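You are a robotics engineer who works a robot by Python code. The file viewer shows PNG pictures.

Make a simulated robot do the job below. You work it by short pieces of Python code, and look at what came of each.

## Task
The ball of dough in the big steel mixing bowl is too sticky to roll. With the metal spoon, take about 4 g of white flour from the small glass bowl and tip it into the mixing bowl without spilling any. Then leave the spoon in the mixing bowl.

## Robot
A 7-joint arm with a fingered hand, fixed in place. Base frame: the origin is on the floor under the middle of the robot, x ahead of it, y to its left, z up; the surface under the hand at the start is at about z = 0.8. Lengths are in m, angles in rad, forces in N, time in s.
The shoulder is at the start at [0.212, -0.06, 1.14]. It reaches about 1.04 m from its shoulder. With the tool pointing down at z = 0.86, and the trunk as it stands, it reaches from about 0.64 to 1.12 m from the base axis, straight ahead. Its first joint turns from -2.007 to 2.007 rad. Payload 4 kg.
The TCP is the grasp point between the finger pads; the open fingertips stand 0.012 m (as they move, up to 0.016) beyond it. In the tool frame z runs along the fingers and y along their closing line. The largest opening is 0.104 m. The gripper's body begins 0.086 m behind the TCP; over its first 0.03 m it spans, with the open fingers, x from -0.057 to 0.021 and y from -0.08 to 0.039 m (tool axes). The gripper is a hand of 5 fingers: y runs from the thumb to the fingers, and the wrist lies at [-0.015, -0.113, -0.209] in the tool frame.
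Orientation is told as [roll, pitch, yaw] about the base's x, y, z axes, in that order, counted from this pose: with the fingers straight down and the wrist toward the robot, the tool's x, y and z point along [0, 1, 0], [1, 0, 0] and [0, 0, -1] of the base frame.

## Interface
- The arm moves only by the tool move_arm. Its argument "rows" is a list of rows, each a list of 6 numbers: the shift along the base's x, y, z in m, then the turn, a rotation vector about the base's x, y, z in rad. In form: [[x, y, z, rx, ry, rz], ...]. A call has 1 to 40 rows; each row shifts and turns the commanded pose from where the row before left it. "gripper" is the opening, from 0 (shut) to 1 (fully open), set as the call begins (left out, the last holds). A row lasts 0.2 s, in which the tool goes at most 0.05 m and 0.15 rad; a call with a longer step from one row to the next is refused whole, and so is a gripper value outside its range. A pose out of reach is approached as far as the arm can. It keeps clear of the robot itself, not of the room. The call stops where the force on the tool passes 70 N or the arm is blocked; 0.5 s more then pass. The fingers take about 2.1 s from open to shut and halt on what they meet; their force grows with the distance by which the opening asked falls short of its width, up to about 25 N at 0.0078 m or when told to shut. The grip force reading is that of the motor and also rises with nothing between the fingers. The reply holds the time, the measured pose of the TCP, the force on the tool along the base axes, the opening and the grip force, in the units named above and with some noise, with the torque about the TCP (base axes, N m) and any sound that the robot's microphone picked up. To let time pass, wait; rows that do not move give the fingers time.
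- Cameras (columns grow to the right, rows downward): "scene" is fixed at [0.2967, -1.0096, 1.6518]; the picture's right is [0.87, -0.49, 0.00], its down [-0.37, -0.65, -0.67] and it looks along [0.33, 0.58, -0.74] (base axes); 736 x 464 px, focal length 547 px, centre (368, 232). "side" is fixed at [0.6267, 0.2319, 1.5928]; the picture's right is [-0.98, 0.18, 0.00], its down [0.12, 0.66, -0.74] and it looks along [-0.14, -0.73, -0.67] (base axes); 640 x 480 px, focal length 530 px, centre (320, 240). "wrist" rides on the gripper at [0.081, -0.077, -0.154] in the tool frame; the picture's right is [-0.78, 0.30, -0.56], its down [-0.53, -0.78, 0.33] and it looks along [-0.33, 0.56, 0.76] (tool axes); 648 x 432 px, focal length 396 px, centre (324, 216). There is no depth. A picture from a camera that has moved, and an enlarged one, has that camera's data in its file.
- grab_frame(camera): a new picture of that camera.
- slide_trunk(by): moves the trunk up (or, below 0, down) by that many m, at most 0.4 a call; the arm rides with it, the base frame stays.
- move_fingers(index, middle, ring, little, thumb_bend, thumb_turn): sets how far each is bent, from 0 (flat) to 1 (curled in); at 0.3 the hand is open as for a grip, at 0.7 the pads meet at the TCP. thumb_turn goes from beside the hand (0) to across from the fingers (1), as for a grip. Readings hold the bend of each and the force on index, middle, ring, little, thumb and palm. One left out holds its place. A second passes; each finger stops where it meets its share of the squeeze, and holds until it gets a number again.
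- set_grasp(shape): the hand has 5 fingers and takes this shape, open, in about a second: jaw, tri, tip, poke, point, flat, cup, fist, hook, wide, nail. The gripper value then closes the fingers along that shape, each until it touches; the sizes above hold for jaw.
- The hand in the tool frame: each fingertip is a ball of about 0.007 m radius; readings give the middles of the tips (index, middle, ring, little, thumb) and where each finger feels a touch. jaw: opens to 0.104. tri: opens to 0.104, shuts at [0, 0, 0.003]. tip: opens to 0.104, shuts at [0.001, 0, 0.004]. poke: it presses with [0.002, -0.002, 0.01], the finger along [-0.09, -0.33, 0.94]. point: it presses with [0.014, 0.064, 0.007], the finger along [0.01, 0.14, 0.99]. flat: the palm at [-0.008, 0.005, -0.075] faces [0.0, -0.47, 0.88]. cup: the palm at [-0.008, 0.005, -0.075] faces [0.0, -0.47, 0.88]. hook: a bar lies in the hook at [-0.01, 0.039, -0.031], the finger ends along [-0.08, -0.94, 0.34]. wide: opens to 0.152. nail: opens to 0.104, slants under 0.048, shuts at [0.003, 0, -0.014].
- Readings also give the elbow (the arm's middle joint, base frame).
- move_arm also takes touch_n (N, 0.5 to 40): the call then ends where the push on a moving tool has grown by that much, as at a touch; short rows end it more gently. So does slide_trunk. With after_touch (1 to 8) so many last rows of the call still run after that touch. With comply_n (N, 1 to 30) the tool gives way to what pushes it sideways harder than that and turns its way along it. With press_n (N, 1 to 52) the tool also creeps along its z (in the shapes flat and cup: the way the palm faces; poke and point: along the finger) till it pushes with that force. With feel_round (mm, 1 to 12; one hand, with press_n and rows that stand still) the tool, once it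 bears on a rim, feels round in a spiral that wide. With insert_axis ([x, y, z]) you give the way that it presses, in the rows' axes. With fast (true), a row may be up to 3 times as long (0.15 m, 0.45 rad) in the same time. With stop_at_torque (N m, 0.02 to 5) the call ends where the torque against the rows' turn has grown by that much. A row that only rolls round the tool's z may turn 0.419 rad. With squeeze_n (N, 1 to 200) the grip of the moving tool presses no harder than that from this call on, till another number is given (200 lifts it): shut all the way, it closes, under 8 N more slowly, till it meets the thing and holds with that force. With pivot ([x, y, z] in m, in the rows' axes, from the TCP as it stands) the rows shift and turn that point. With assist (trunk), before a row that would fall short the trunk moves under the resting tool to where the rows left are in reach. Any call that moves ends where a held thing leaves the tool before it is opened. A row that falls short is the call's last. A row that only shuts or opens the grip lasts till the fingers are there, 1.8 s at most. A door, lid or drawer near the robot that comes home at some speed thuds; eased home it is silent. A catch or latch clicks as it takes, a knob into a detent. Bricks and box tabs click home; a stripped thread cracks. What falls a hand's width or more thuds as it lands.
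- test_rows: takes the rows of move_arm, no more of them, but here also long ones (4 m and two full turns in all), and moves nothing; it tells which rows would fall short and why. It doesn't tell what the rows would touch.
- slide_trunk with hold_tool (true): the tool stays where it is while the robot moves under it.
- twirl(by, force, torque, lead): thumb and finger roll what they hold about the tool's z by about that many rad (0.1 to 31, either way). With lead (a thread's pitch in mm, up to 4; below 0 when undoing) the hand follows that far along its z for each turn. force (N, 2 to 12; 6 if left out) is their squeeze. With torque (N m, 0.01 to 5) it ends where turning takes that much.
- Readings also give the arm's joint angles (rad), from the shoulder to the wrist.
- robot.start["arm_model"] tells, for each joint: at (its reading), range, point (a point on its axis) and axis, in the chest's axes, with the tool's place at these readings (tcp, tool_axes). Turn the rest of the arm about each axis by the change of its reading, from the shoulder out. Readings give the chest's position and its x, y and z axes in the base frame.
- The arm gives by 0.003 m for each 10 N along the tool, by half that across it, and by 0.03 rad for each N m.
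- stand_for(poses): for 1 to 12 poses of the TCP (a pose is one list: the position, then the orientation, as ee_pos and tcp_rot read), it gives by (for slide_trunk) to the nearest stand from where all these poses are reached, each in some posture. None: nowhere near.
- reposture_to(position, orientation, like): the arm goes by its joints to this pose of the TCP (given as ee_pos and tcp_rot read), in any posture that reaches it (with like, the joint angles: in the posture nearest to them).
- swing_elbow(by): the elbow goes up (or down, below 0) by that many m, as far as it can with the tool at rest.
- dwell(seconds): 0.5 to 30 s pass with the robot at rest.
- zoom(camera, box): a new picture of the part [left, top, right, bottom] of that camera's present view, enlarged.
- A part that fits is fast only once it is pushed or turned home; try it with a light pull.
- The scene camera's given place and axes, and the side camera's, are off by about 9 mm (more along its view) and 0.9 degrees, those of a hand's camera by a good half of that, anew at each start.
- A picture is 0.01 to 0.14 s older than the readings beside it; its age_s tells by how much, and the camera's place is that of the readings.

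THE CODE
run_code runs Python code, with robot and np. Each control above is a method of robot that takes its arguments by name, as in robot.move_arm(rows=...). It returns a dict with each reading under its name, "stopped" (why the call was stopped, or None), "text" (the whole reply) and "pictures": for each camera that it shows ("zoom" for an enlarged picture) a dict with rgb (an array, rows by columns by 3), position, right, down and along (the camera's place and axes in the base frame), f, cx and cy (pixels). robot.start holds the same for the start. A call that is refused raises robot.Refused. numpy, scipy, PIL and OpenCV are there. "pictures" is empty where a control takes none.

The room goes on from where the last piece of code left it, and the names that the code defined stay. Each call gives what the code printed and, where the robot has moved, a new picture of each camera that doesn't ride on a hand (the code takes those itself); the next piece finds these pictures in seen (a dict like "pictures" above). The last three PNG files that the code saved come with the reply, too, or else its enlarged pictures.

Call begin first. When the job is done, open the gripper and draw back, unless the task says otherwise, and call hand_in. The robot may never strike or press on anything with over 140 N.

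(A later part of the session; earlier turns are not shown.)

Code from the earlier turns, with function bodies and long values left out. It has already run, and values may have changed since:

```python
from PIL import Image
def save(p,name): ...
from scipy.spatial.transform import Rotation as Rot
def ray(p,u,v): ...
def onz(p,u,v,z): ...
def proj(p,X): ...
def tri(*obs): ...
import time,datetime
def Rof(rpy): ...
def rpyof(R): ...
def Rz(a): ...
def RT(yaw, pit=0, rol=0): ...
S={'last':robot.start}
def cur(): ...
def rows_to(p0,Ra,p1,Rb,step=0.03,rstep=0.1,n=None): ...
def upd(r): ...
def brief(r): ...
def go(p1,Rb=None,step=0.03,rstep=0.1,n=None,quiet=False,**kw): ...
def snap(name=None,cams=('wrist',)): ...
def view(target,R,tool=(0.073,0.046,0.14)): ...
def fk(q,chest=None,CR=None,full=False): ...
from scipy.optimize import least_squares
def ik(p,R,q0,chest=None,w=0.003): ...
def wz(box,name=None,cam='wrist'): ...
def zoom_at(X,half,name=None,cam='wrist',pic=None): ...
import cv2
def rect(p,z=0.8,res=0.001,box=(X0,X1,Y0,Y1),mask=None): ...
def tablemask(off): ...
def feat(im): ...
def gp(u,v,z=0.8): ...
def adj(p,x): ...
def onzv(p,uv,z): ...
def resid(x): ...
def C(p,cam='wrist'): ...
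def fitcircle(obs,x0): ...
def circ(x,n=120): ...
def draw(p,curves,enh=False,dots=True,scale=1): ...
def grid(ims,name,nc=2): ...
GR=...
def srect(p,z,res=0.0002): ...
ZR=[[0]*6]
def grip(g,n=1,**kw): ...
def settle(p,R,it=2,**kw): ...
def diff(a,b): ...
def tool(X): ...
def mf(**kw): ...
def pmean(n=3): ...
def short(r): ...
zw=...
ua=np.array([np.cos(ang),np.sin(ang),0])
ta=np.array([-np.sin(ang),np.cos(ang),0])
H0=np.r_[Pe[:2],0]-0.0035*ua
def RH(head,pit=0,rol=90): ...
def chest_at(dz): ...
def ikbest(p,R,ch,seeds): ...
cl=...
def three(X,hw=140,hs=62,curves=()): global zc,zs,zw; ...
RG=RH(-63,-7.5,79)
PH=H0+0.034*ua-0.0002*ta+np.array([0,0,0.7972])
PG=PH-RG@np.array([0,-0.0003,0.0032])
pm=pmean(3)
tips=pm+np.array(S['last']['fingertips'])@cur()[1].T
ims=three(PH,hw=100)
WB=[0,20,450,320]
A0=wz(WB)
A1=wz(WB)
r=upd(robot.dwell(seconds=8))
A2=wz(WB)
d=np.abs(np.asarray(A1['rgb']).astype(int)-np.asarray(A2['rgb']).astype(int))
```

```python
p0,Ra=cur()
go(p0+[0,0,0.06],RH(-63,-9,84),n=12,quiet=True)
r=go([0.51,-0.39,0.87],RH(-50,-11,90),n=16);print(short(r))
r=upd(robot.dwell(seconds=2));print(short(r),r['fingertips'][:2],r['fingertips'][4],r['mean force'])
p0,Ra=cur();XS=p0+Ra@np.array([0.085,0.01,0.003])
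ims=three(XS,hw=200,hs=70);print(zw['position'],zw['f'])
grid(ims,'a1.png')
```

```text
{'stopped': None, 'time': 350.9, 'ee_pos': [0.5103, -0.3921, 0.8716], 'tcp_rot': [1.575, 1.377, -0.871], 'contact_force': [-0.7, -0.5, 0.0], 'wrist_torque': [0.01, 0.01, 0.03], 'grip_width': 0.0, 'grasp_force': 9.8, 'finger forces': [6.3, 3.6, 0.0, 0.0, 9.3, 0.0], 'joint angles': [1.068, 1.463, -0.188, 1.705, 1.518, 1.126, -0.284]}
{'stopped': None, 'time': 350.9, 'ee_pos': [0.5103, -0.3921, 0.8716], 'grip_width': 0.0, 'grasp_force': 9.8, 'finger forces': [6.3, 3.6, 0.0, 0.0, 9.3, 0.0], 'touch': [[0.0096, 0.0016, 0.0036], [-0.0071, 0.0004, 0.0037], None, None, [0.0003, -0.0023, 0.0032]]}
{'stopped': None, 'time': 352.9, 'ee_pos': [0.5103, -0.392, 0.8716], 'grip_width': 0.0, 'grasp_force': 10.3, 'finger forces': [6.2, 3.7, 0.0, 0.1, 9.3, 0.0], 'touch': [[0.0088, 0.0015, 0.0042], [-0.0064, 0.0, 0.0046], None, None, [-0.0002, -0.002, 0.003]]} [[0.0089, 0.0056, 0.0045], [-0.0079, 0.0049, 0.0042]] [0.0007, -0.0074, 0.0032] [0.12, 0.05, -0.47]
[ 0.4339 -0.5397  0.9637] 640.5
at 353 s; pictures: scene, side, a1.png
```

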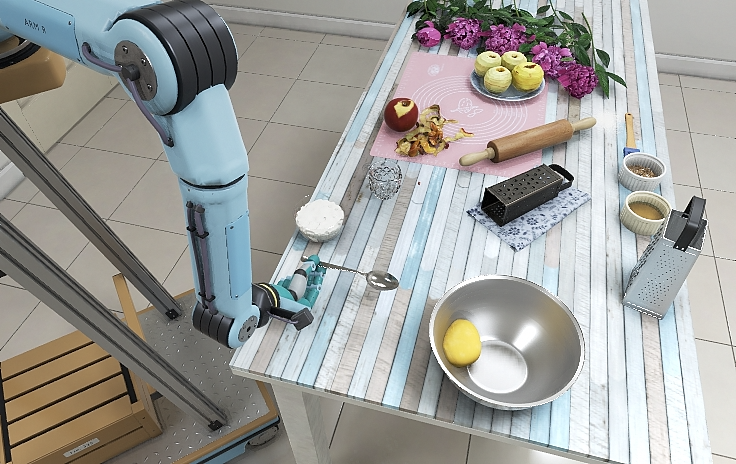

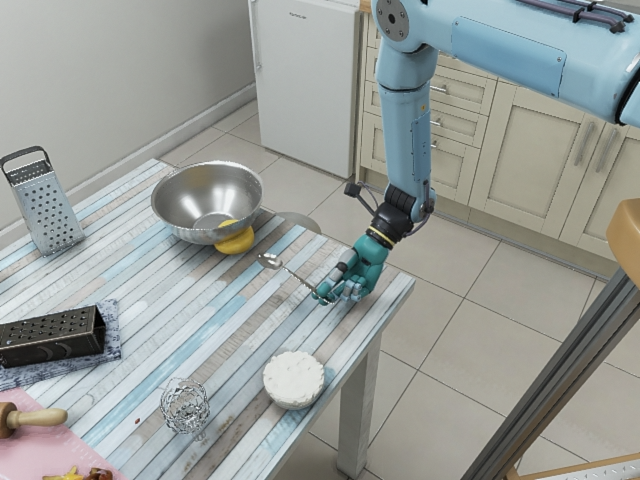

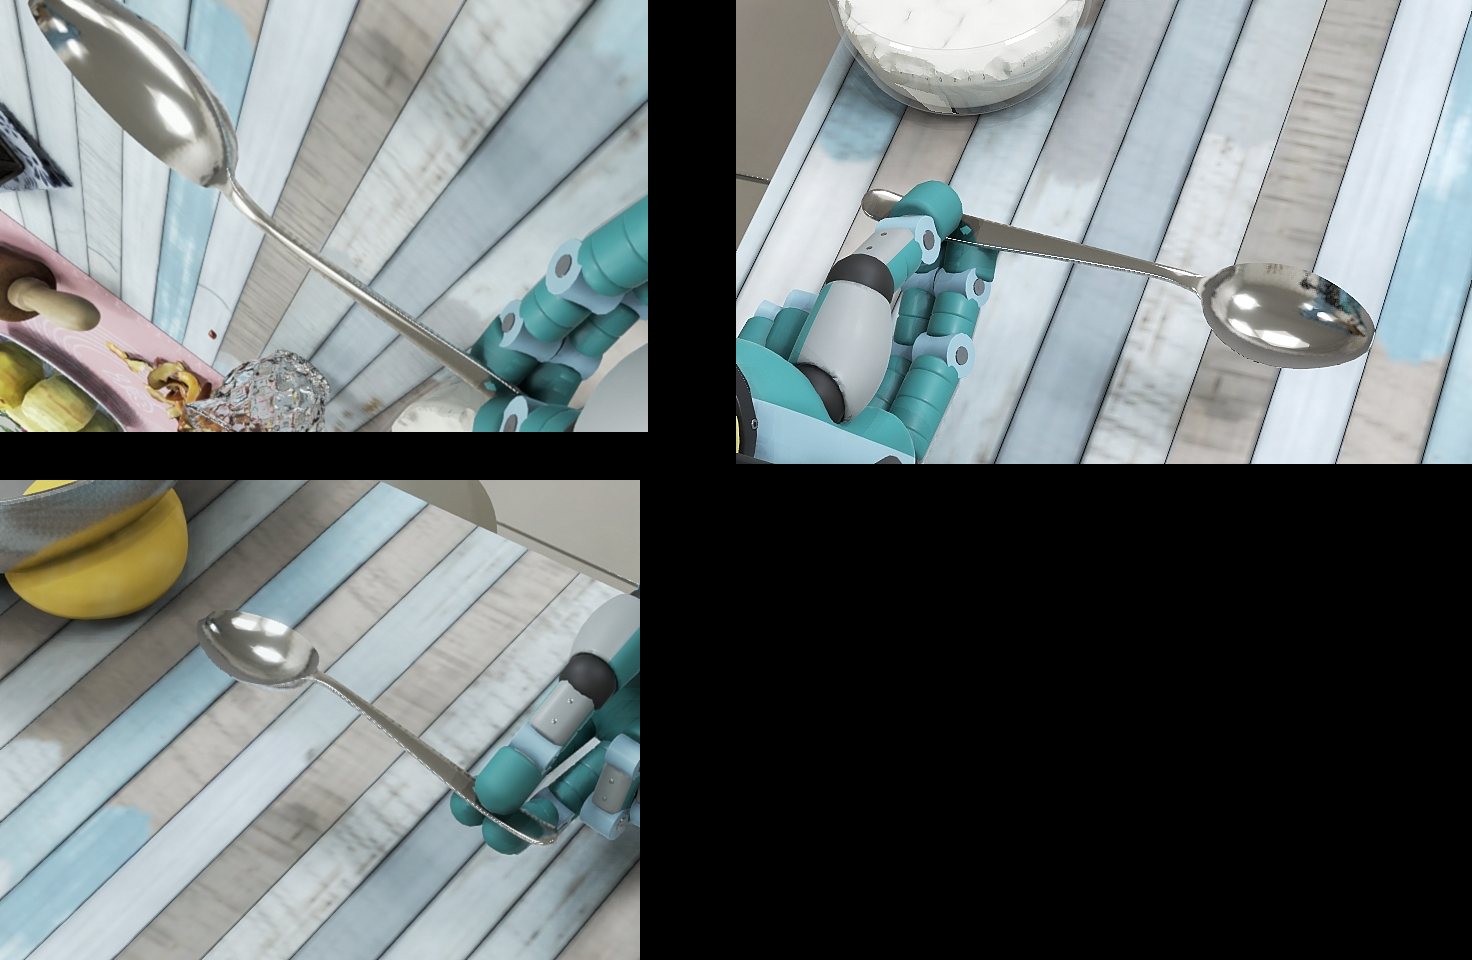

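```python
NB=[85,75,205,155]  # around the neck
def track(ref,new,box=(260,150,460,330)):
    a=cv2.cvtColor(np.asarray(ref['rgb']).astype(np.uint8),cv2.COLOR_RGB2GRAY).astype(np.float32);b=cv2.cvtColor(np.asarray(new['rgb']).astype(np.uint8),cv2.COLOR_RGB2GRAY).astype(np.float32)
    res=cv2.matchTemplate(b,a[box[1]:box[3],box[0]:box[2]],cv2.TM_CCOEFF_NORMED);j,i=np.unravel_index(res.argmax(),res.shape)
    return i-box[0],j-box[1],round(float(res.max()),3)
N0=wz(NB);ims=[np.asarray(N0['rgb'])]
r=upd(robot.dwell(seconds=20));N1=wz(NB);print(track(N0,N1),short(r),r['mean force']);ims.append(np.asarray(N1['rgb']))
r=grip(0.0,5,squeeze_n=15);N2=wz(NB);print(track(N0,N2),short(r),r['fingertips'][:2],r['fingertips'][4]);ims.append(np.asarray(N2['rgb']))
r=upd(robot.dwell(seconds=10));N3=wz(NB);print(track(N0,N3),short(r),r['mean force']);ims.append(np.asarray(N3['rgb']))
grid(ims,'a1.png')
```

```text
(np.int64(-6), np.int64(23), 0.97) {'stopped': None, 'time': 372.9, 'ee_pos': [0.5103, -0.392, 0.8716], 'grip_width': 0.0, 'grasp_force': 10.4, 'finger forces': [6.0, 3.6, 0.0, 0.0, 9.2, 0.1], 'touch': [[0.0104, 0.0018, 0.0043], [-0.0083, 0.0, 0.003], None, None, [-0.0016, -0.0016, 0.0041]]} [-0.01, -0.06, -0.47]
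(np.int64(-16), np.int64(62), 0.87) {'stopped': None, 'time': 373.9, 'ee_pos': [0.5103, -0.392, 0.8716], 'grip_width': 0.0, 'grasp_force': 15.1, 'finger forces': [8.7, 5.3, 0.0, 0.0, 13.5, 0.0], 'touch': [[0.0102, 0.0021, 0.0035], [-0.0087, 0.0006, 0.0035], None, None, [-0.0006, -0.001, 0.003]]} [[0.0102, 0.0068, 0.0042], [-0.0085, 0.0057, 0.0038]] [-0.0004, -0.0058, 0.0039]
(np.int64(-9), np.int64(35), 0.978) {'stopped': None, 'time': 383.9, 'ee_pos': [0.5103, -0.392, 0.8716], 'grip_width': 0.0, 'grasp_force': 14.6, 'finger forces': [9.1, 5.7, 0.0, 0.1, 14.3, 0.0], 'touch': [[0.0085, 0.0024, 0.0042], [-0.0079, 0.0008, 0.0026], None, None, [-0.0011, -0.001, 0.0032]]} [0.05, -0.14, -0.47]
at 384 s; pictures: scene, side, a1.png
```

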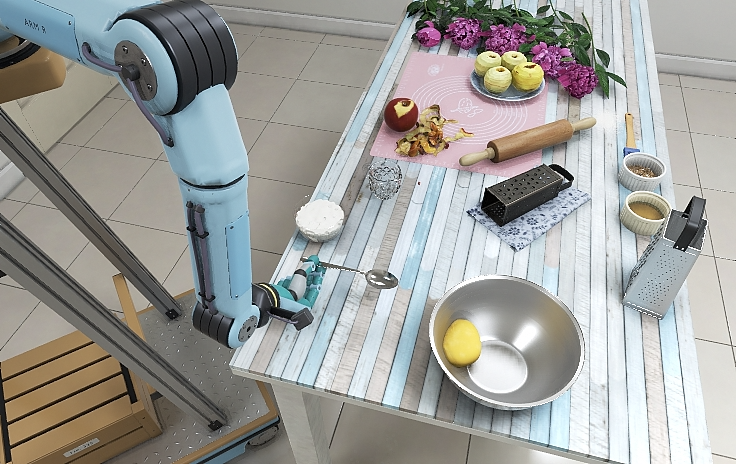

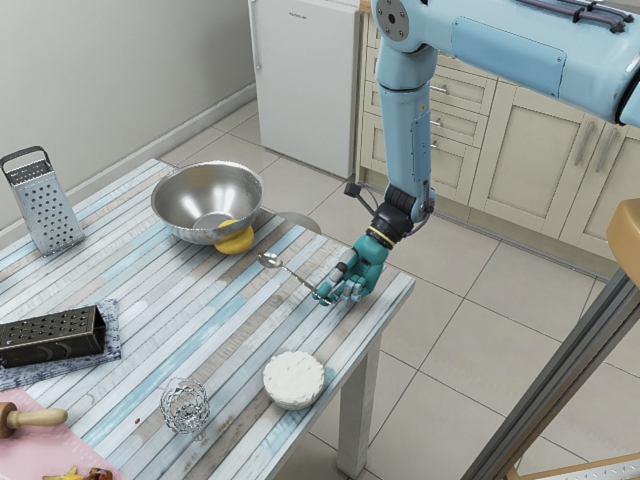

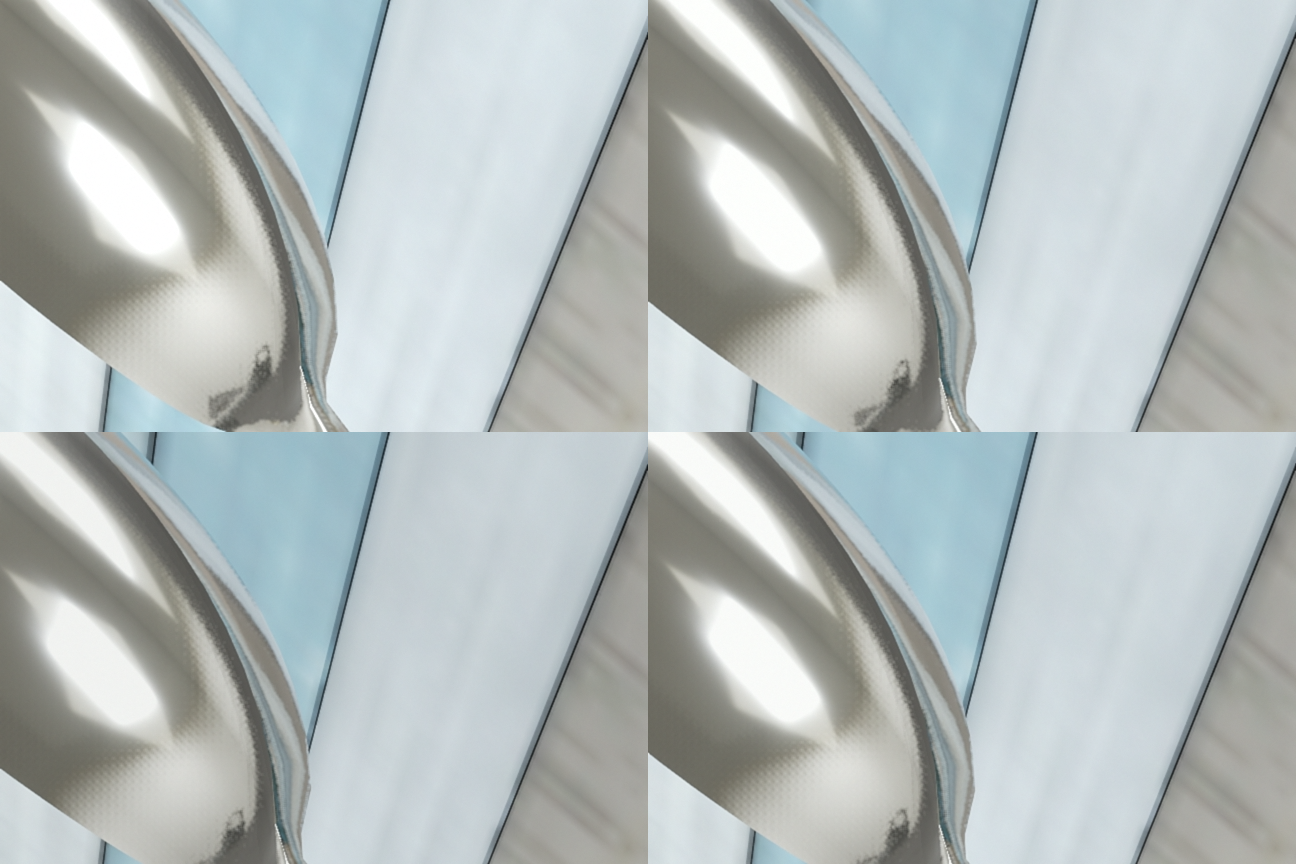

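```python
p0,Ra=cur();go(p0+[0,0,0.02],n=5,quiet=True)
r=upd(robot.slide_trunk(by=-0.1,hold_tool=True));print(brief(r),r['chest position'],short(r))
upd(robot.dwell(seconds=1))
p0,Ra=cur();XS=p0+Ra@np.array([0.065,0.01,0.003])
zw=C(wz([0,0,390,260]));zc=C(zoom_at(XS,62,cam='scene'),'scene');zs=C(zoom_at(XS,56,cam='side'),'side')
for a,n in ((zw,'a1.png'),(zc,'a2.png'),(zs,'a3.png')): Image.fromarray(draw(a,[],scale=2)).save(n)
```

```text
{'stopped': None, 'time': 387.4, 'ee_pos': [0.5106, -0.391, 0.8935], 'tcp_rot': [1.576, 1.376, -0.87], 'contact_force': [0.5, 0.1, -0.4], 'wrist_torque': [0.0, 0.04, -0.01], 'grip_width': 0.0, 'grasp_force': 15.0, 'finger forces': [9.1, 5.7, 0.0, 0.1, 14.3, 0.0], 'joint angles': [1.045, 1.391, -0.218, 1.778, 1.522, 1.154, -0.283]} [0.1777, -0.0016, 1.3327] {'stopped': None, 'time': 387.4, 'ee_pos': [0.5106, -0.391, 0.8935], 'grip_width': 0.0, 'grasp_force': 15.0, 'finger forces': [9.1, 5.7, 0.0, 0.1, 14.3, 0.0], 'touch': [[0.0074, 0.0021, 0.0042], [-0.0084, 0.0006, 0.0033], None, None, [-0.0008, -0.0006, 0.0023]]}
at 388 s; pictures: scene, side, a1.png, a2.png, a3.png
```

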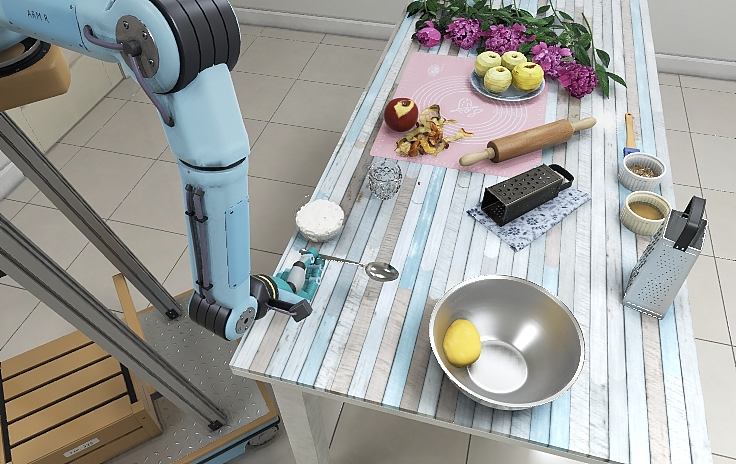

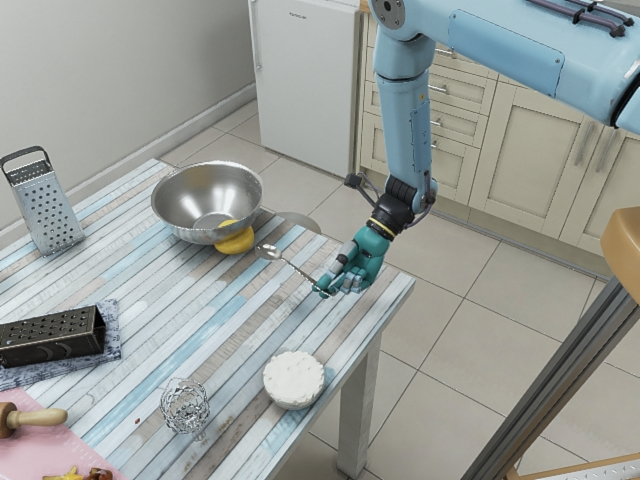

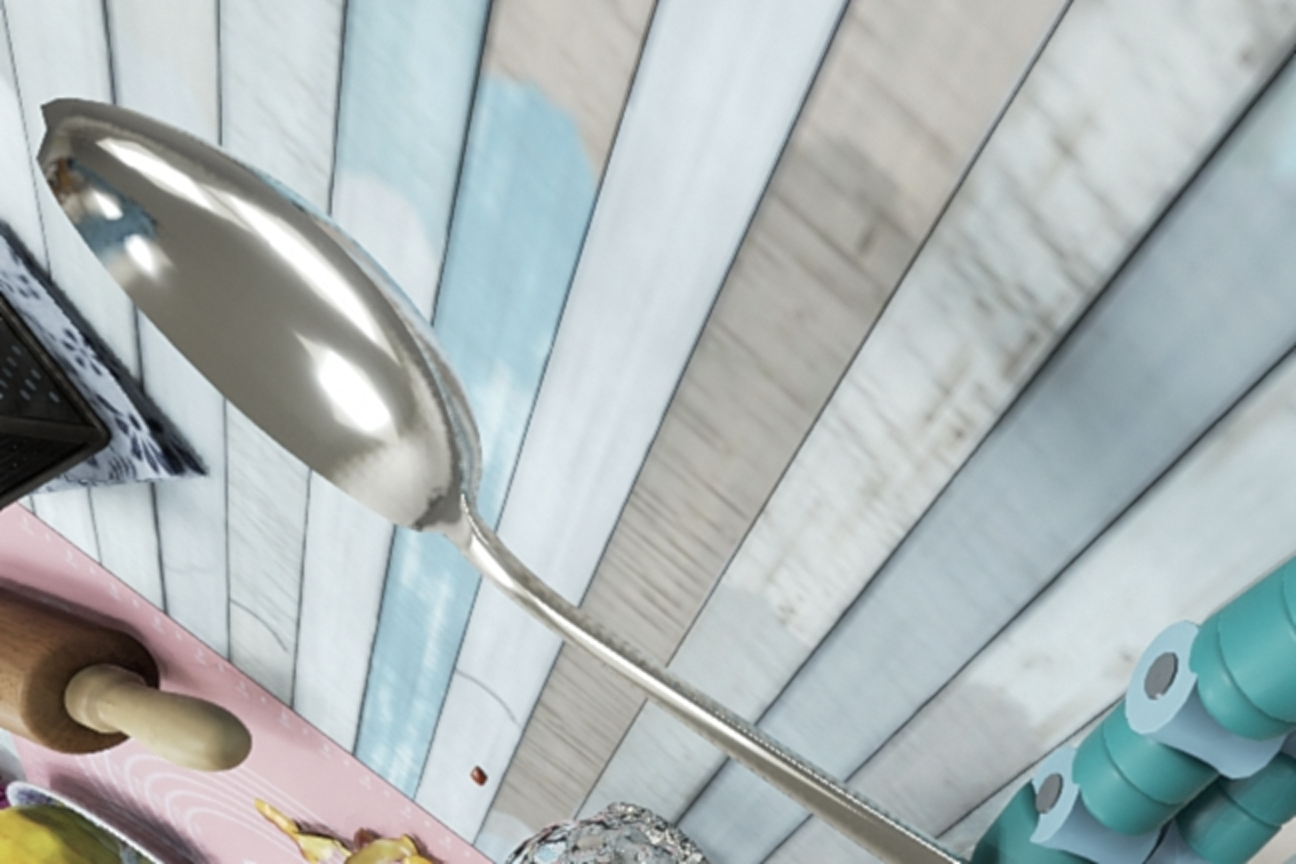

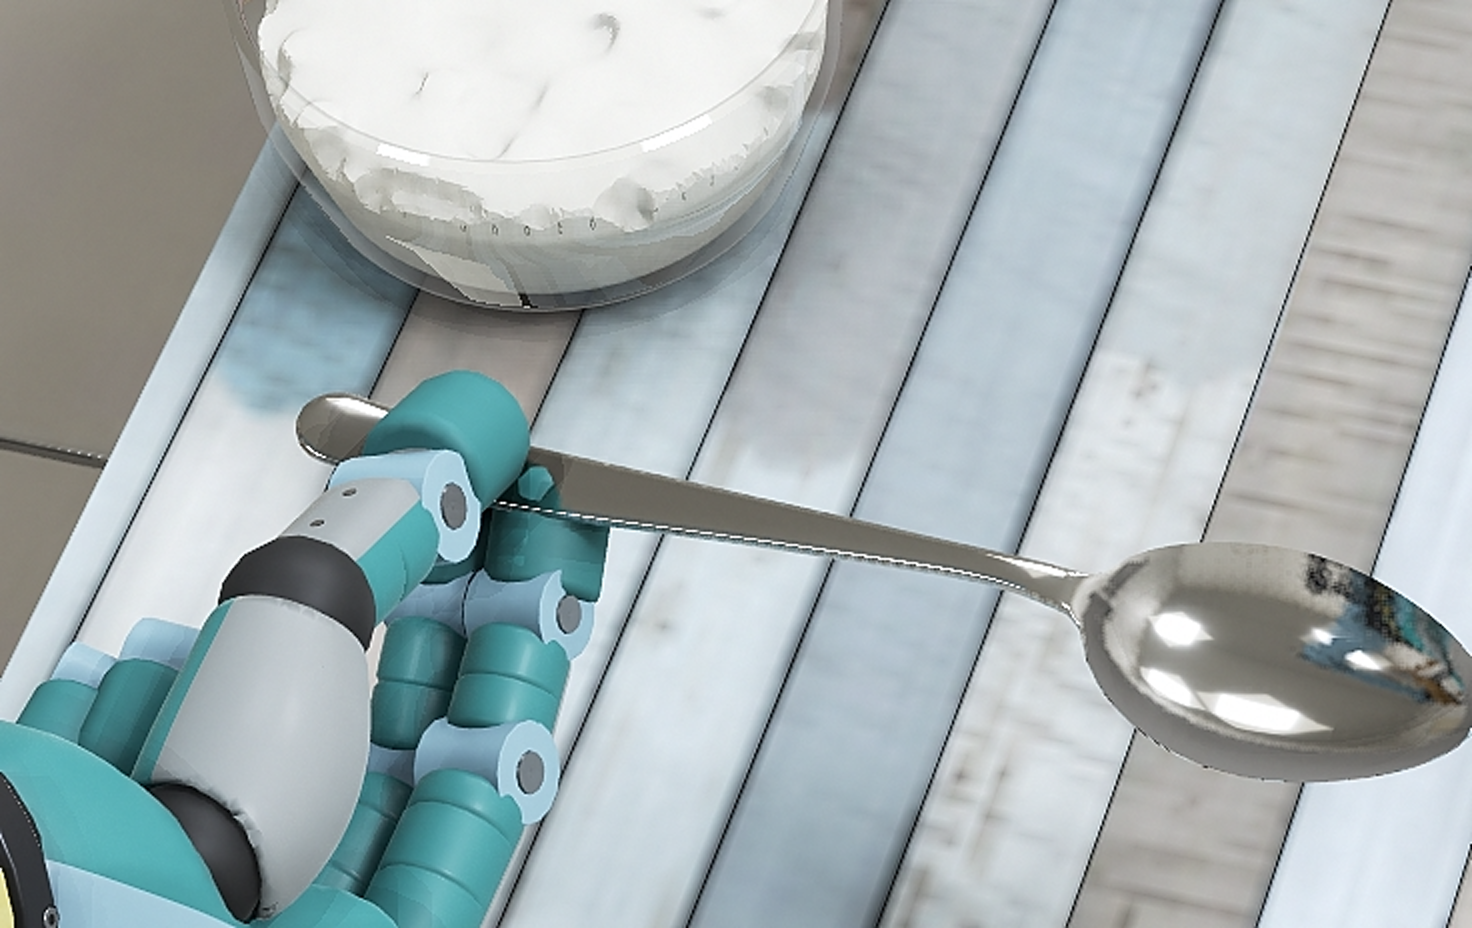

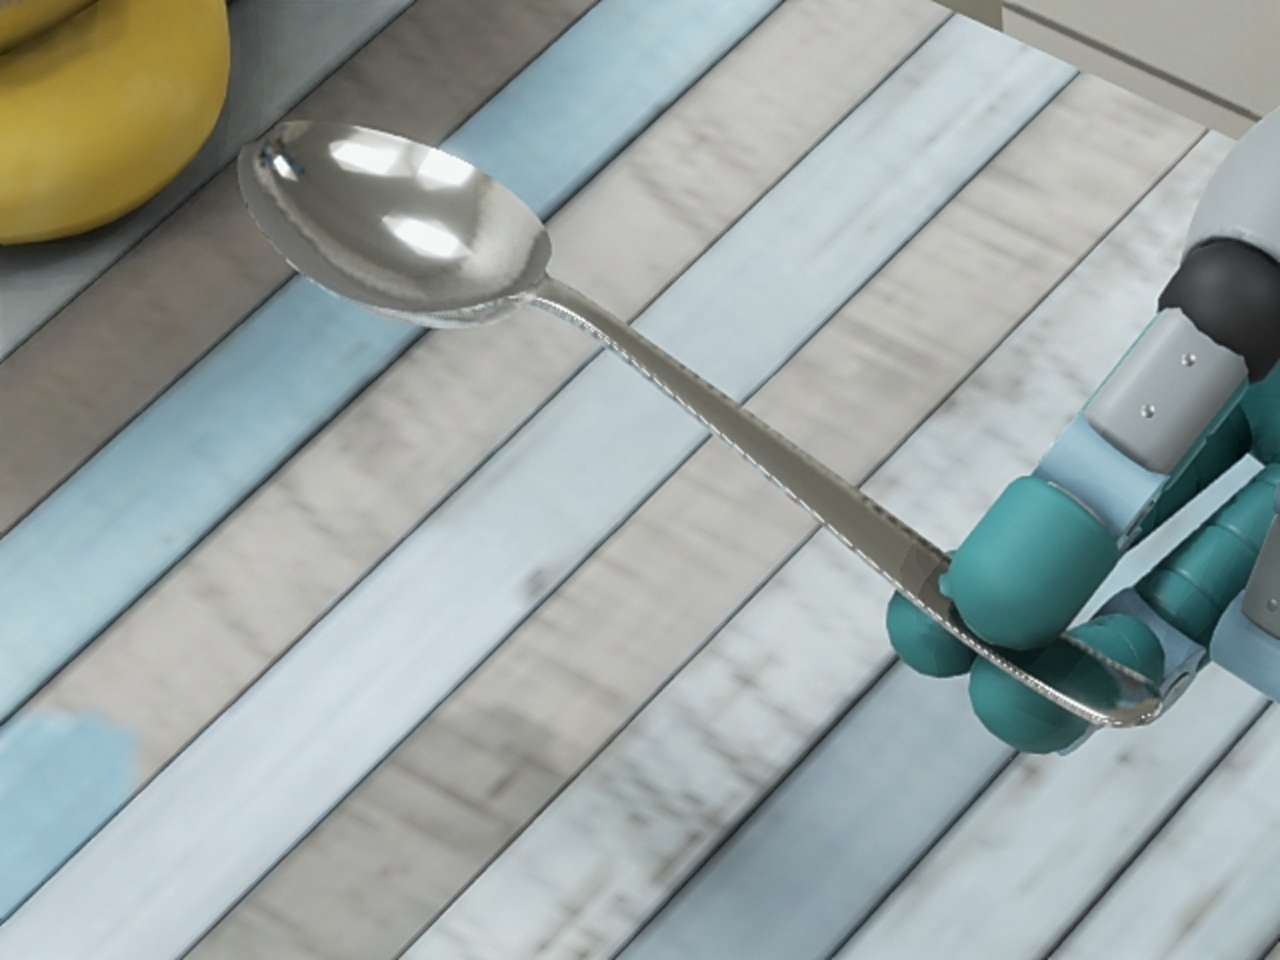

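```python
print(r['text'].split('\n')[-5:])
def rimcurve(sh,n=200):
    a,b,k,c2,e=sh   # half length, half width, egg, sheer, exponent
    th=np.linspace(0,2*np.pi,n);x=a*np.cos(th);y=b*np.sign(np.sin(th))*np.abs(np.sin(th))**e*(1-k*np.cos(th))
    return np.c_[x,y,c2*(x/a)**2]
def dist2d(curve,pts):
    A=curve[:-1];B=curve[1:];d=B-A;out=[]
    for p in pts:
        t=np.clip(((p-A)*d).sum(1)/((d*d).sum(1)+1e-12),0,1);v=p-(A+t[:,None]*d);n=np.linalg.norm(v,axis=1);i=n.argmin()
        out.append(n[i]*np.sign(d[i,0]*v[i,1]-d[i,1]*v[i,0]))
    return np.array(out)
def mmpp(p,X): return ((X-p['position'])@p['along'])/p['f']*1000
def Rsp(h,pit,rol): # spoon frame: x to tip, y left, z up
    return Rot.from_euler('ZYX',[h,pit,rol],degrees=True).as_matrix()
obs=[(zw,np.array([(60,99),(130,112),(220,148),(300,205),(370,280),(425,360),(452,430),(458,480),(40,165),(80,235),(135,303),(220,392),(310,468),(400,526),(42,130)])/2),
(zc,np.array([(1110,575),(1170,547),(1230,541),(1320,555),(1400,597),(1460,660),(1440,752),(1380,776),(1310,781),(1220,768),(1140,730),(1095,670)])/2),
(zs,np.array([(290,121),(370,127),(450,155),(515,197),(548,240),(243,185),(270,238),(330,292),(410,314),(480,307),(256,138)])/2)]
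Pn,er=tri((zw,226,260),(zc,540,299),(zs,267.5,143.5));print('neck',Pn,er)
Pt,er=tri((zw,21,65),(zs,129,70));print('tip',Pt,er)
Pe,er=tri((zc,148.5,212.5),(zs,576,359));print('end',Pe,er)
hd=np.degrees(np.arctan2(*(Pt-Pe)[[1,0]]));print(hd)
def f(x):
    R=Rsp(hd,x[3],x[4]);cv=x[:3]+rimcurve(x[5:10])@R.T
    out=[dist2d(proj(p,cv)+x[10+2*i:12+2*i]/mmpp(p,x[:3]),pt)*mmpp(p,x[:3]) for i,(p,pt) in enumerate(obs)]
    return np.r_[np.concatenate(out)/0.2,x[10:]/0.7]
s=least_squares(f,np.r_[(Pn+Pt)/2,8,0,0.031,0.0198,0.1,0.001,1,np.zeros(6)],x_scale=np.r_[[.001]*3,1,1,.001,.001,.05,.001,.05,[1]*6]);x=s.x;print(x,np.abs(s.fun).mean())
SH=x[5:10];Rs=Rsp(hd,x[3],x[4]);Ps=x[:3]
p0,Ra=cur()
print('spoon centre in tool',Ra.T@(Ps-p0));print(Ra.T@Rs)
for nm,P in (('neck',Pn),('tip',Pt),('end',Pe),('tcp',p0)): print(nm,Rs.T@(P-Ps))
INH=(Ra.T@(Ps-p0),Ra.T@Rs)
cv=Ps+rimcurve(SH,60)@Rs.T
grid([draw(p,[cv]) for p in (zw,zc,zs)],'a1.png')
```

```text
['elbow: [0.3788, -0.4316, 1.3725]', 'out of reach, approached as far as the arm can: row 1', 'trunk travel left (down, up): [-0.869, 0.041]', 'chest position: [0.1777, -0.0016, 1.3327]', 'chest axes: [[1.0, 0.0, -0.0006], [0.0, 1.0, 0.0012], [0.0006, -0.0012, 1.0]]']
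neck [ 0.5748 -0.4645  0.904 ] [0.0007, 0.0003, 0.0005]
tip [ 0.6152 -0.5107  0.9003] [0.0, 0.0]
end [ 0.4928 -0.3654  0.8925] [0.0005, 0.0005]
-49.88937945275551
[ 0.595  -0.4883  0.8995  0.8623  6.1298  0.0293  0.0195  0.0899  0.0024  0.9832 -0.2455  0.2584 -0.3585 -0.9702 -0.4723  0.1338] 1.317076503725317
spoon centre in tool [0.1275 0.0191 0.0025]
[[ 0.9781  0.0178  0.2076]
 [ 0.2083 -0.1043 -0.9725]
 [ 0.0044  0.9944 -0.1057]]
neck [-0.0313  0.0003  0.004 ]
tip [0.0301 0.0011 0.0012]
end [-0.1598 -0.     -0.0094]
tcp [-0.1287 -0.0027 -0.0077]
at 388 s; pictures: a1.png
```

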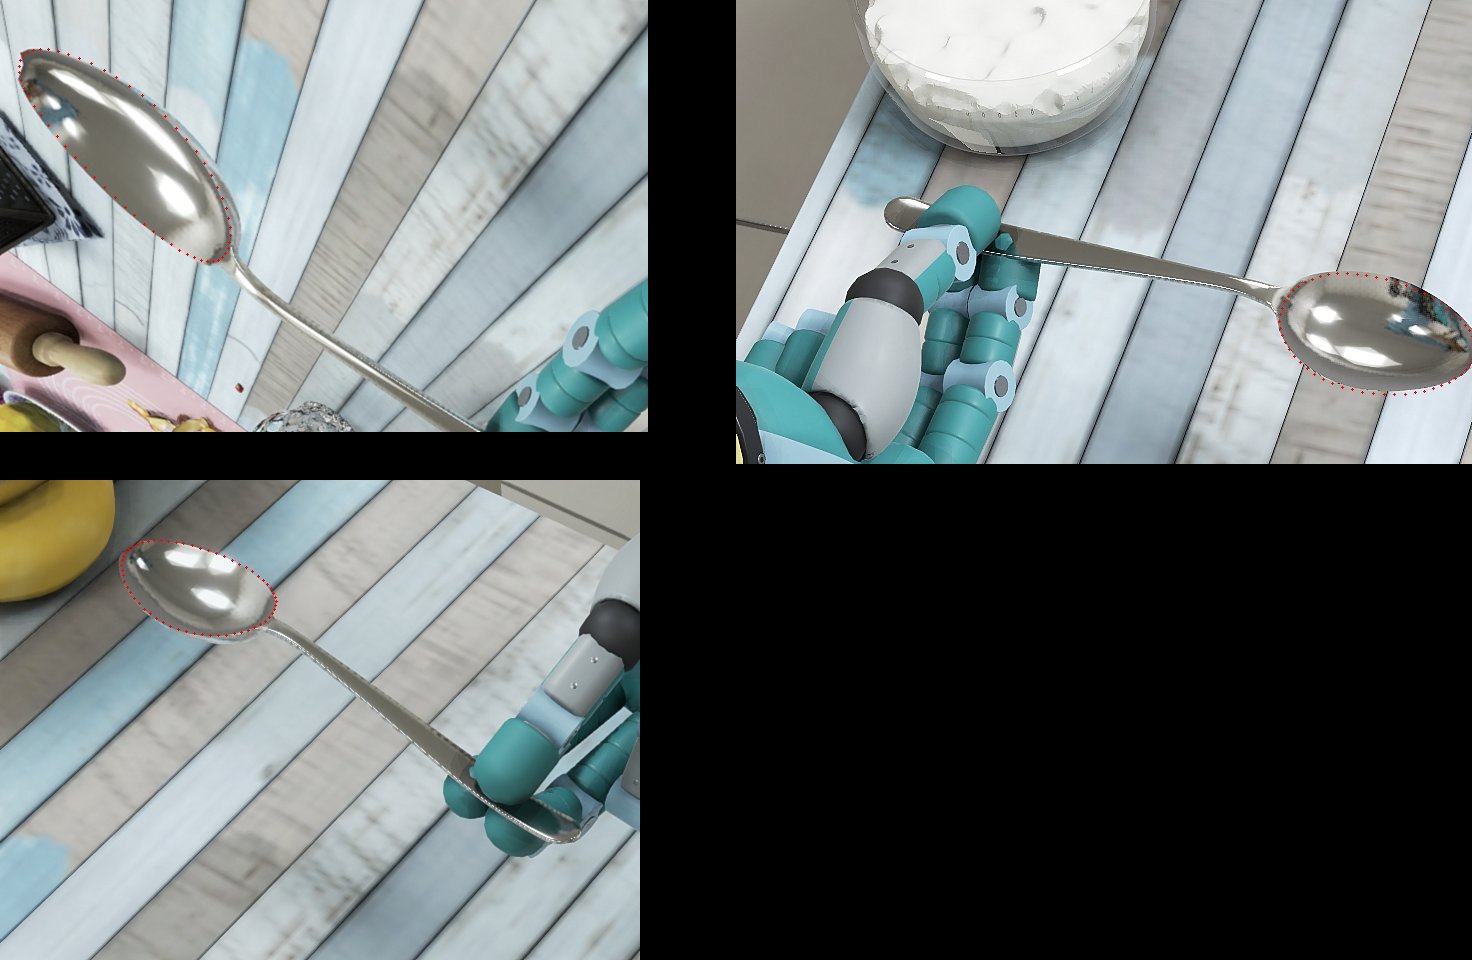

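```python
from scipy.spatial.transform import Slerp
def toolpose(P,h,pit,rol):
    R=Rsp(h,pit,rol)@INH[1].T; return np.array(P)-R@INH[0],R
def spoonpose():
    p,R=cur();Rs=R@INH[1];return p+R@INH[0],Rot.from_matrix(Rs).as_euler('ZYX',degrees=True)
def spoon_rows(keys,n,smooth=True,start=None):
    # keys: list of [x,y,z,h,pit,rol] after the present pose; n rows in all
    if start is None:
        P,e=spoonpose();start=np.r_[P,e]
    K=np.array([start]+[list(k) for k in keys],float)
    d=np.r_[0,np.cumsum(np.linalg.norm(np.diff(K,axis=0)*[1,1,1,.0012,.0012,.0008],axis=1)+1e-9)];d/=d[-1]
    t=np.linspace(0,1,n+1);t=(1-np.cos(np.pi*t))/2 if smooth else t
    Q=np.stack([np.interp(t,d,K[:,i]) for i in range(6)],1)
    T=[toolpose(q[:3],*q[3:]) for q in Q]
    return [list(map(float,np.r_[b[0]-a[0],Rot.from_matrix(b[1]@a[1].T).as_rotvec()])) for a,b in zip(T[:-1],T[1:])],K[-1]
def flags(r): return [l for l in r['text'].split('\n') if any(w in l for w in ('reach','sound','stopped','heard','thud','left the','slid','trunk moved'))]
def goS(keys,n,test=True,start=None,smooth=True,**kw):
    rows,end=spoon_rows(keys,n,smooth,start)
    if test:
        t=robot.test_rows(rows=rows)['text']
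        if not t.startswith('every row'): print('NOT MOVED',t); return None
    r=upd(robot.move_arm(rows=rows,**kw));P,e=spoonpose();S['cmd']=end
    print('t',r['time'],'spoon',P.round(4),e.round(1),'F',r['finger forces'],'q',r['joint angles'],'chest',r['chest position'][2],flags(r))
    return r
P,e=spoonpose();print(P,e)
goS([[P[0],P[1],1.01,-50,0,0]],12)
r=upd(robot.slide_trunk(by=-0.09));print(spoonpose(),r['chest position'],r['finger forces'],flags(r))
GC=GR[:2].copy();HD=-40
goS([[GC[0],GC[1],0.93,HD,0,0]],24)
goS([[GC[0],GC[1],0.885,HD,0,0]],10)
upd(robot.dwell(seconds=1))
def look(name='a1.png',curves=None,hs=52,X=None):
    global zw,zc,zs
    P,e=spoonpose();X=P if X is None else X
    zw=C(wz([0,0,240,160]));zc=C(zoom_at(X,62,cam='scene'),'scene');zs=C(zoom_at(X,54,cam='side'),'side')
    cv=[P+rimcurve(SH,30)@Rsp(*e).T] if curves is None else curves
    grid([draw(p,cv) for p in (zw,zc,zs)]+[np.asarray(robot.grab_frame(camera='wrist')['pictures']['wrist']['rgb'])],name)
look()
```

```text
[ 0.595  -0.4883  0.8995] [-49.8894   0.8623   6.1298]
t 391.1 spoon [ 0.5961 -0.4906  1.0113] [-50.   -0.1   0.2] F [9.1, 5.7, 0.0, 0.1, 14.3, 0.0] q [0.972, 1.096, -0.284, 2.007, 1.494, 1.096, -0.239] chest 1.3342 []
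(array([ 0.5954, -0.4899,  0.9211]), array([-49.8015,   0.0575,  -0.0724])) [0.1952, -0.0022, 1.2443] [8.5, 5.5, 0.0, 0.1, 13.4, 0.0] []
t 398.0 spoon [ 0.5826 -0.2556  0.9285] [-40.2  -0.1   0.2] F [8.5, 5.8, 0.0, 0.1, 13.7, 0.1] q [1.134, 1.08, 0.063, 2.492, 1.773, 0.777, -0.885] chest 1.2443 []
t 400.3 spoon [ 0.586  -0.2545  0.8849] [-40.    0.1  -0.1] F [8.4, 5.6, 0.1, 0.0, 13.7, 0.0] q [1.119, 1.199, 0.052, 2.419, 1.822, 0.791, -0.949] chest 1.2443 []
at 401 s; pictures: scene, side, a1.png
```

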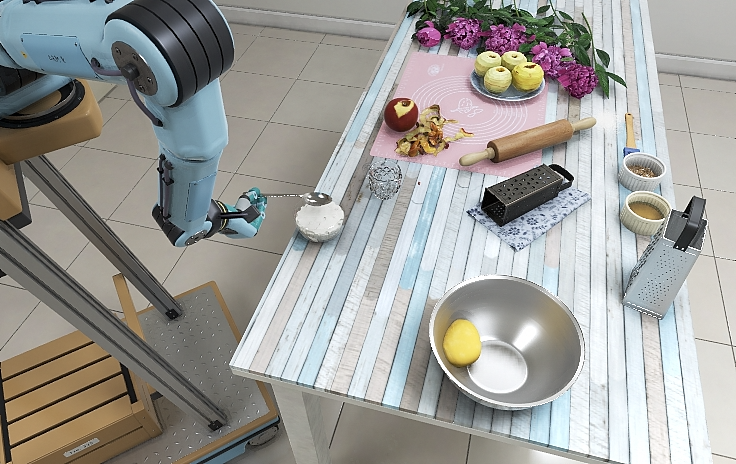

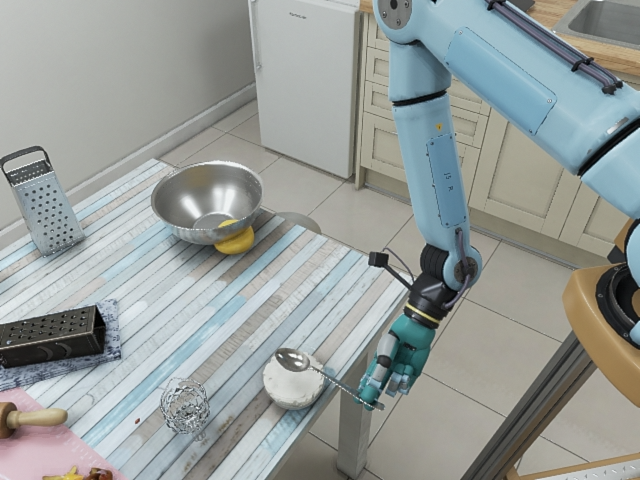

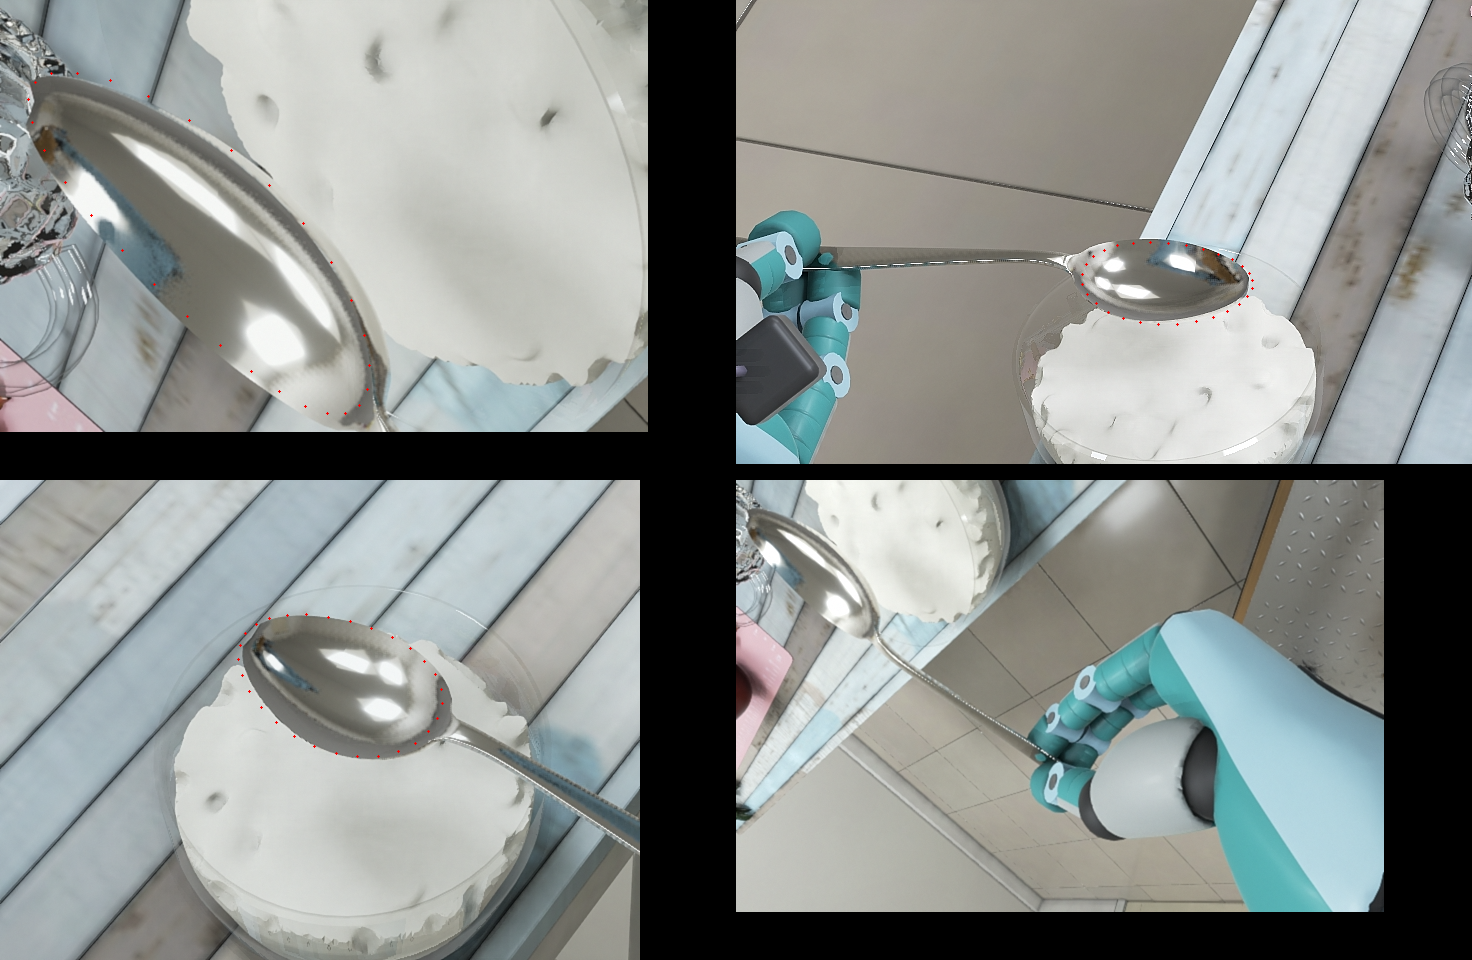

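```python
HD=-25
WP=[GC[0],GC[1],0.880,HD,0,0]
goS([WP],12)
upd(robot.dwell(seconds=1))
def sample(n):
    D=[];t0=S['last']['time']
    for i in range(n):
        r=upd(robot.move_arm(rows=ZR))
        tc=r['touch'];ff=r['finger forces']
        D.append(np.r_[r['time'],r['contact_force'],r['wrist_torque'],ff[0],ff[1],ff[4],tc[0],tc[1],tc[4],r['ee_pos']])
    return np.array(D)
def stats(D):
    P,e=spoonpose();left=Rsp(e[0],0,0)[:,1];n=len(D)
    T=D[:,4:7]@left;Tf=D[:,7]*D[:,10]+D[:,8]*D[:,13]-(D[:,7]+D[:,8])*D[:,16]
    f=lambda a:'%.4f+-%.4f'%(a.mean(),a.std(ddof=1)/np.sqrt(len(a)))
    print('n',n,'dt',round(D[-1,0]-D[0,0],1),'Fz',f(D[:,3]),'Twrist',f(T),'Tfing',f(Tf),'idx',f(D[:,7]),'mid',f(D[:,8]),'th',f(D[:,9]),'x',D[:,[10,13,16]].mean(0),'z',D[:,[12,15,18]].mean(0))
t0=time.time()
T1=sample(60);stats(T1);T2=sample(60);stats(T2);print(time.time()-t0,S['last']['text'])
print(np.std(T1,0))
```

```text
t 404.0 spoon [ 0.5802 -0.2547  0.8819] [-25.1  -0.2  -0. ] F [8.1, 6.2, 0.0, 0.0, 13.9, 0.0] q [1.075, 1.166, -0.035, 2.26, 1.365, 0.771, -0.675] chest 1.2443 []
n 60 dt 18.4 Fz -0.4050+-0.0698 Twrist 0.0452+-0.0022 Tfing 0.0337+-0.0011 idx 8.1650+-0.0334 mid 5.8500+-0.0529 th 13.4867+-0.0329 x [ 0.0089 -0.008  -0.0006] z [0.004  0.0032 0.0029]
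n 60 dt 18.2 Fz -0.4217+-0.0613 Twrist 0.0458+-0.0030 Tfing 0.0400+-0.0008 idx 7.9417+-0.0324 mid 5.4517+-0.0224 th 12.7467+-0.0281 x [ 0.0089 -0.008  -0.001 ] z [0.004  0.0033 0.0031]
51.26893711090088 time: 442.2
ee_pos: [0.4625, -0.2025, 0.8737]
tcp_rot: [1.112, 1.331, -0.892]
contact_force: [-0.1, -0.2, -0.2]
mean force: [0.32, -0.45, -0.69]
wrist_torque: [0.0, 0.03, 0.0]
grip_width: 0.0
grasp_force: 14.9
shape: tri
bend: [0.7, 0.7, 1.0, 1.0, 0.7, 1.0]
finger forces: [7.2, 5.9, 0.0, 0.1, 12.3, 0.1]
fingertips: [[0.0086, 0.0059, 0.0049], [-0.009, 0.0054, 0.0032], [-0.0261, -0.0052, -0.0654], [-0.0373, -0.0059, -0.0701], [-0.0001, -0.0075, 0.0033]]
touch: [[0.0091, 0.0024, 0.0038], [-0.0074, 0.0003, 0.0041], -, -, [-0.0008, -0.0017, 0.0036]]
joint angles: [1.077, 1.166, -0.035, 2.26, 1.365, 0.771, -0.677]
elbow: [0.3844, -0.4189, 1.3739]
joints allow a turn about the tool's z of: [3.316, -3.665]
trunk travel left (down, up): [-0.779, 0.131]
chest position: [0.1952, -0.002, 1.2443]
chest axes: [[1.0, 0.0, -0.0007], [0.0, 1.0, 0.001], [0.0007, -0.001, 1.0]]
[5.3906 0.4021 0.5018 0.5365 0.0166 0.0168 0.0193 0.2568 0.4064 0.2526 0.0008 0.0005 0.0004 0.0007 0.0005 0.0005 0.0007 0.0005 0.0004 0.     0.     0.    ]
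at 442 s; pictures: scene, side
```

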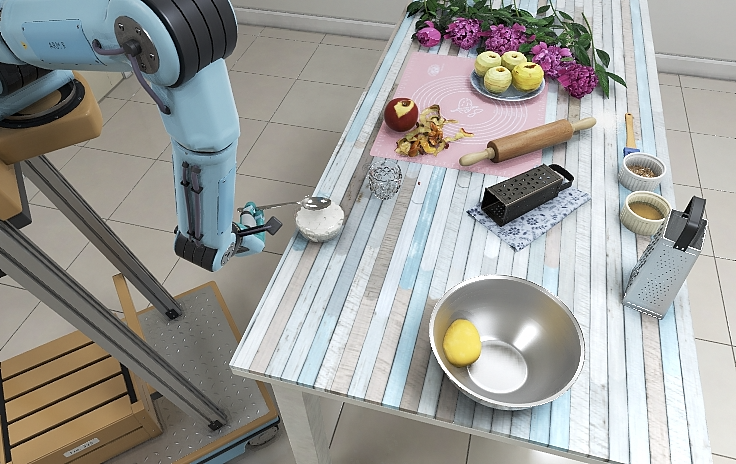

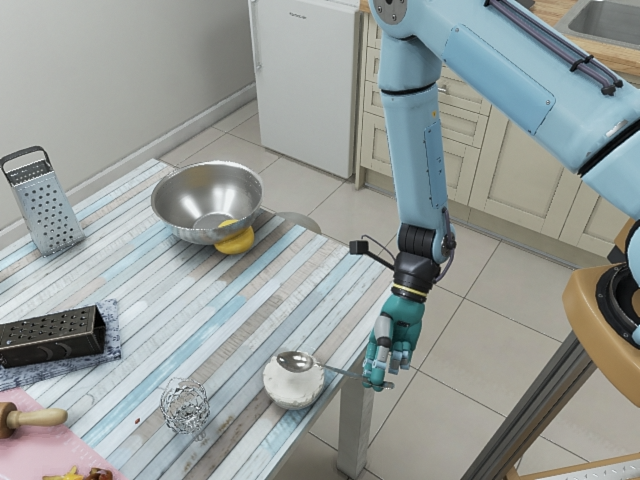

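```python
def GP(u,z,pit,v=0,rol=0,h=None):
    h=HD if h is None else h;a=np.radians(h)
    return [GC[0]+u*np.cos(a)-v*np.sin(a),GC[1]+u*np.sin(a)+v*np.cos(a),z,h,pit,rol]
path=[GP(-0.02,0.89,40),GP(-0.029,0.871,45),GP(-0.015,0.846,38),GP(0,0.838,28),GP(0.002,0.853,10),GP(0,0.868,0),WP]
q=np.array(S['last']['joint angles'])
for k in path:
    q,e=ik(*toolpose(k[:3],*k[3:]),q);print(q.round(2),round(e,4))
print(robot.test_rows(rows=spoon_rows(path,40)[0])['text'])
W0=wz([0,0,390,260]);save(W0,'a2.png')
goS(path[:2],24)
upd(robot.dwell(seconds=0.5));look()
```

```text
[ 0.77  0.95 -0.21  2.17  0.75  1.07  0.5 ] 0.0
[ 0.83  0.98 -0.13  2.13  0.66  1.07  0.65] 0.0
[ 0.88  1.05 -0.1   2.12  0.74  0.96  0.49] 0.0
[ 0.9   1.1  -0.09  2.13  0.9   0.86  0.21] 0.0
[ 0.96  1.16 -0.1   2.21  1.24  0.81 -0.38] 0.0
[ 0.98  1.21 -0.12  2.23  1.42  0.86 -0.7 ] 0.0
[ 0.96  1.18 -0.14  2.25  1.42  0.88 -0.7 ] 0.0
every row is in reach
fingertips at the last pose, as now bent (base frame): [[0.476, -0.205, 0.867], [0.461, -0.198, 0.865], [0.415, -0.252, 0.878], [0.403, -0.252, 0.878], [0.466, -0.2, 0.878]]
t 447.1 spoon [ 0.5595 -0.2438  0.8701] [-24.6  45.    0.6] F [7.5, 5.9, 0.0, 0.0, 13.1, 0.1] q [0.665, 1.016, -0.325, 2.121, 0.789, 1.183, 0.51] chest 1.2443 []
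at 448 s; pictures: scene, side, a2.png, a1.png
```

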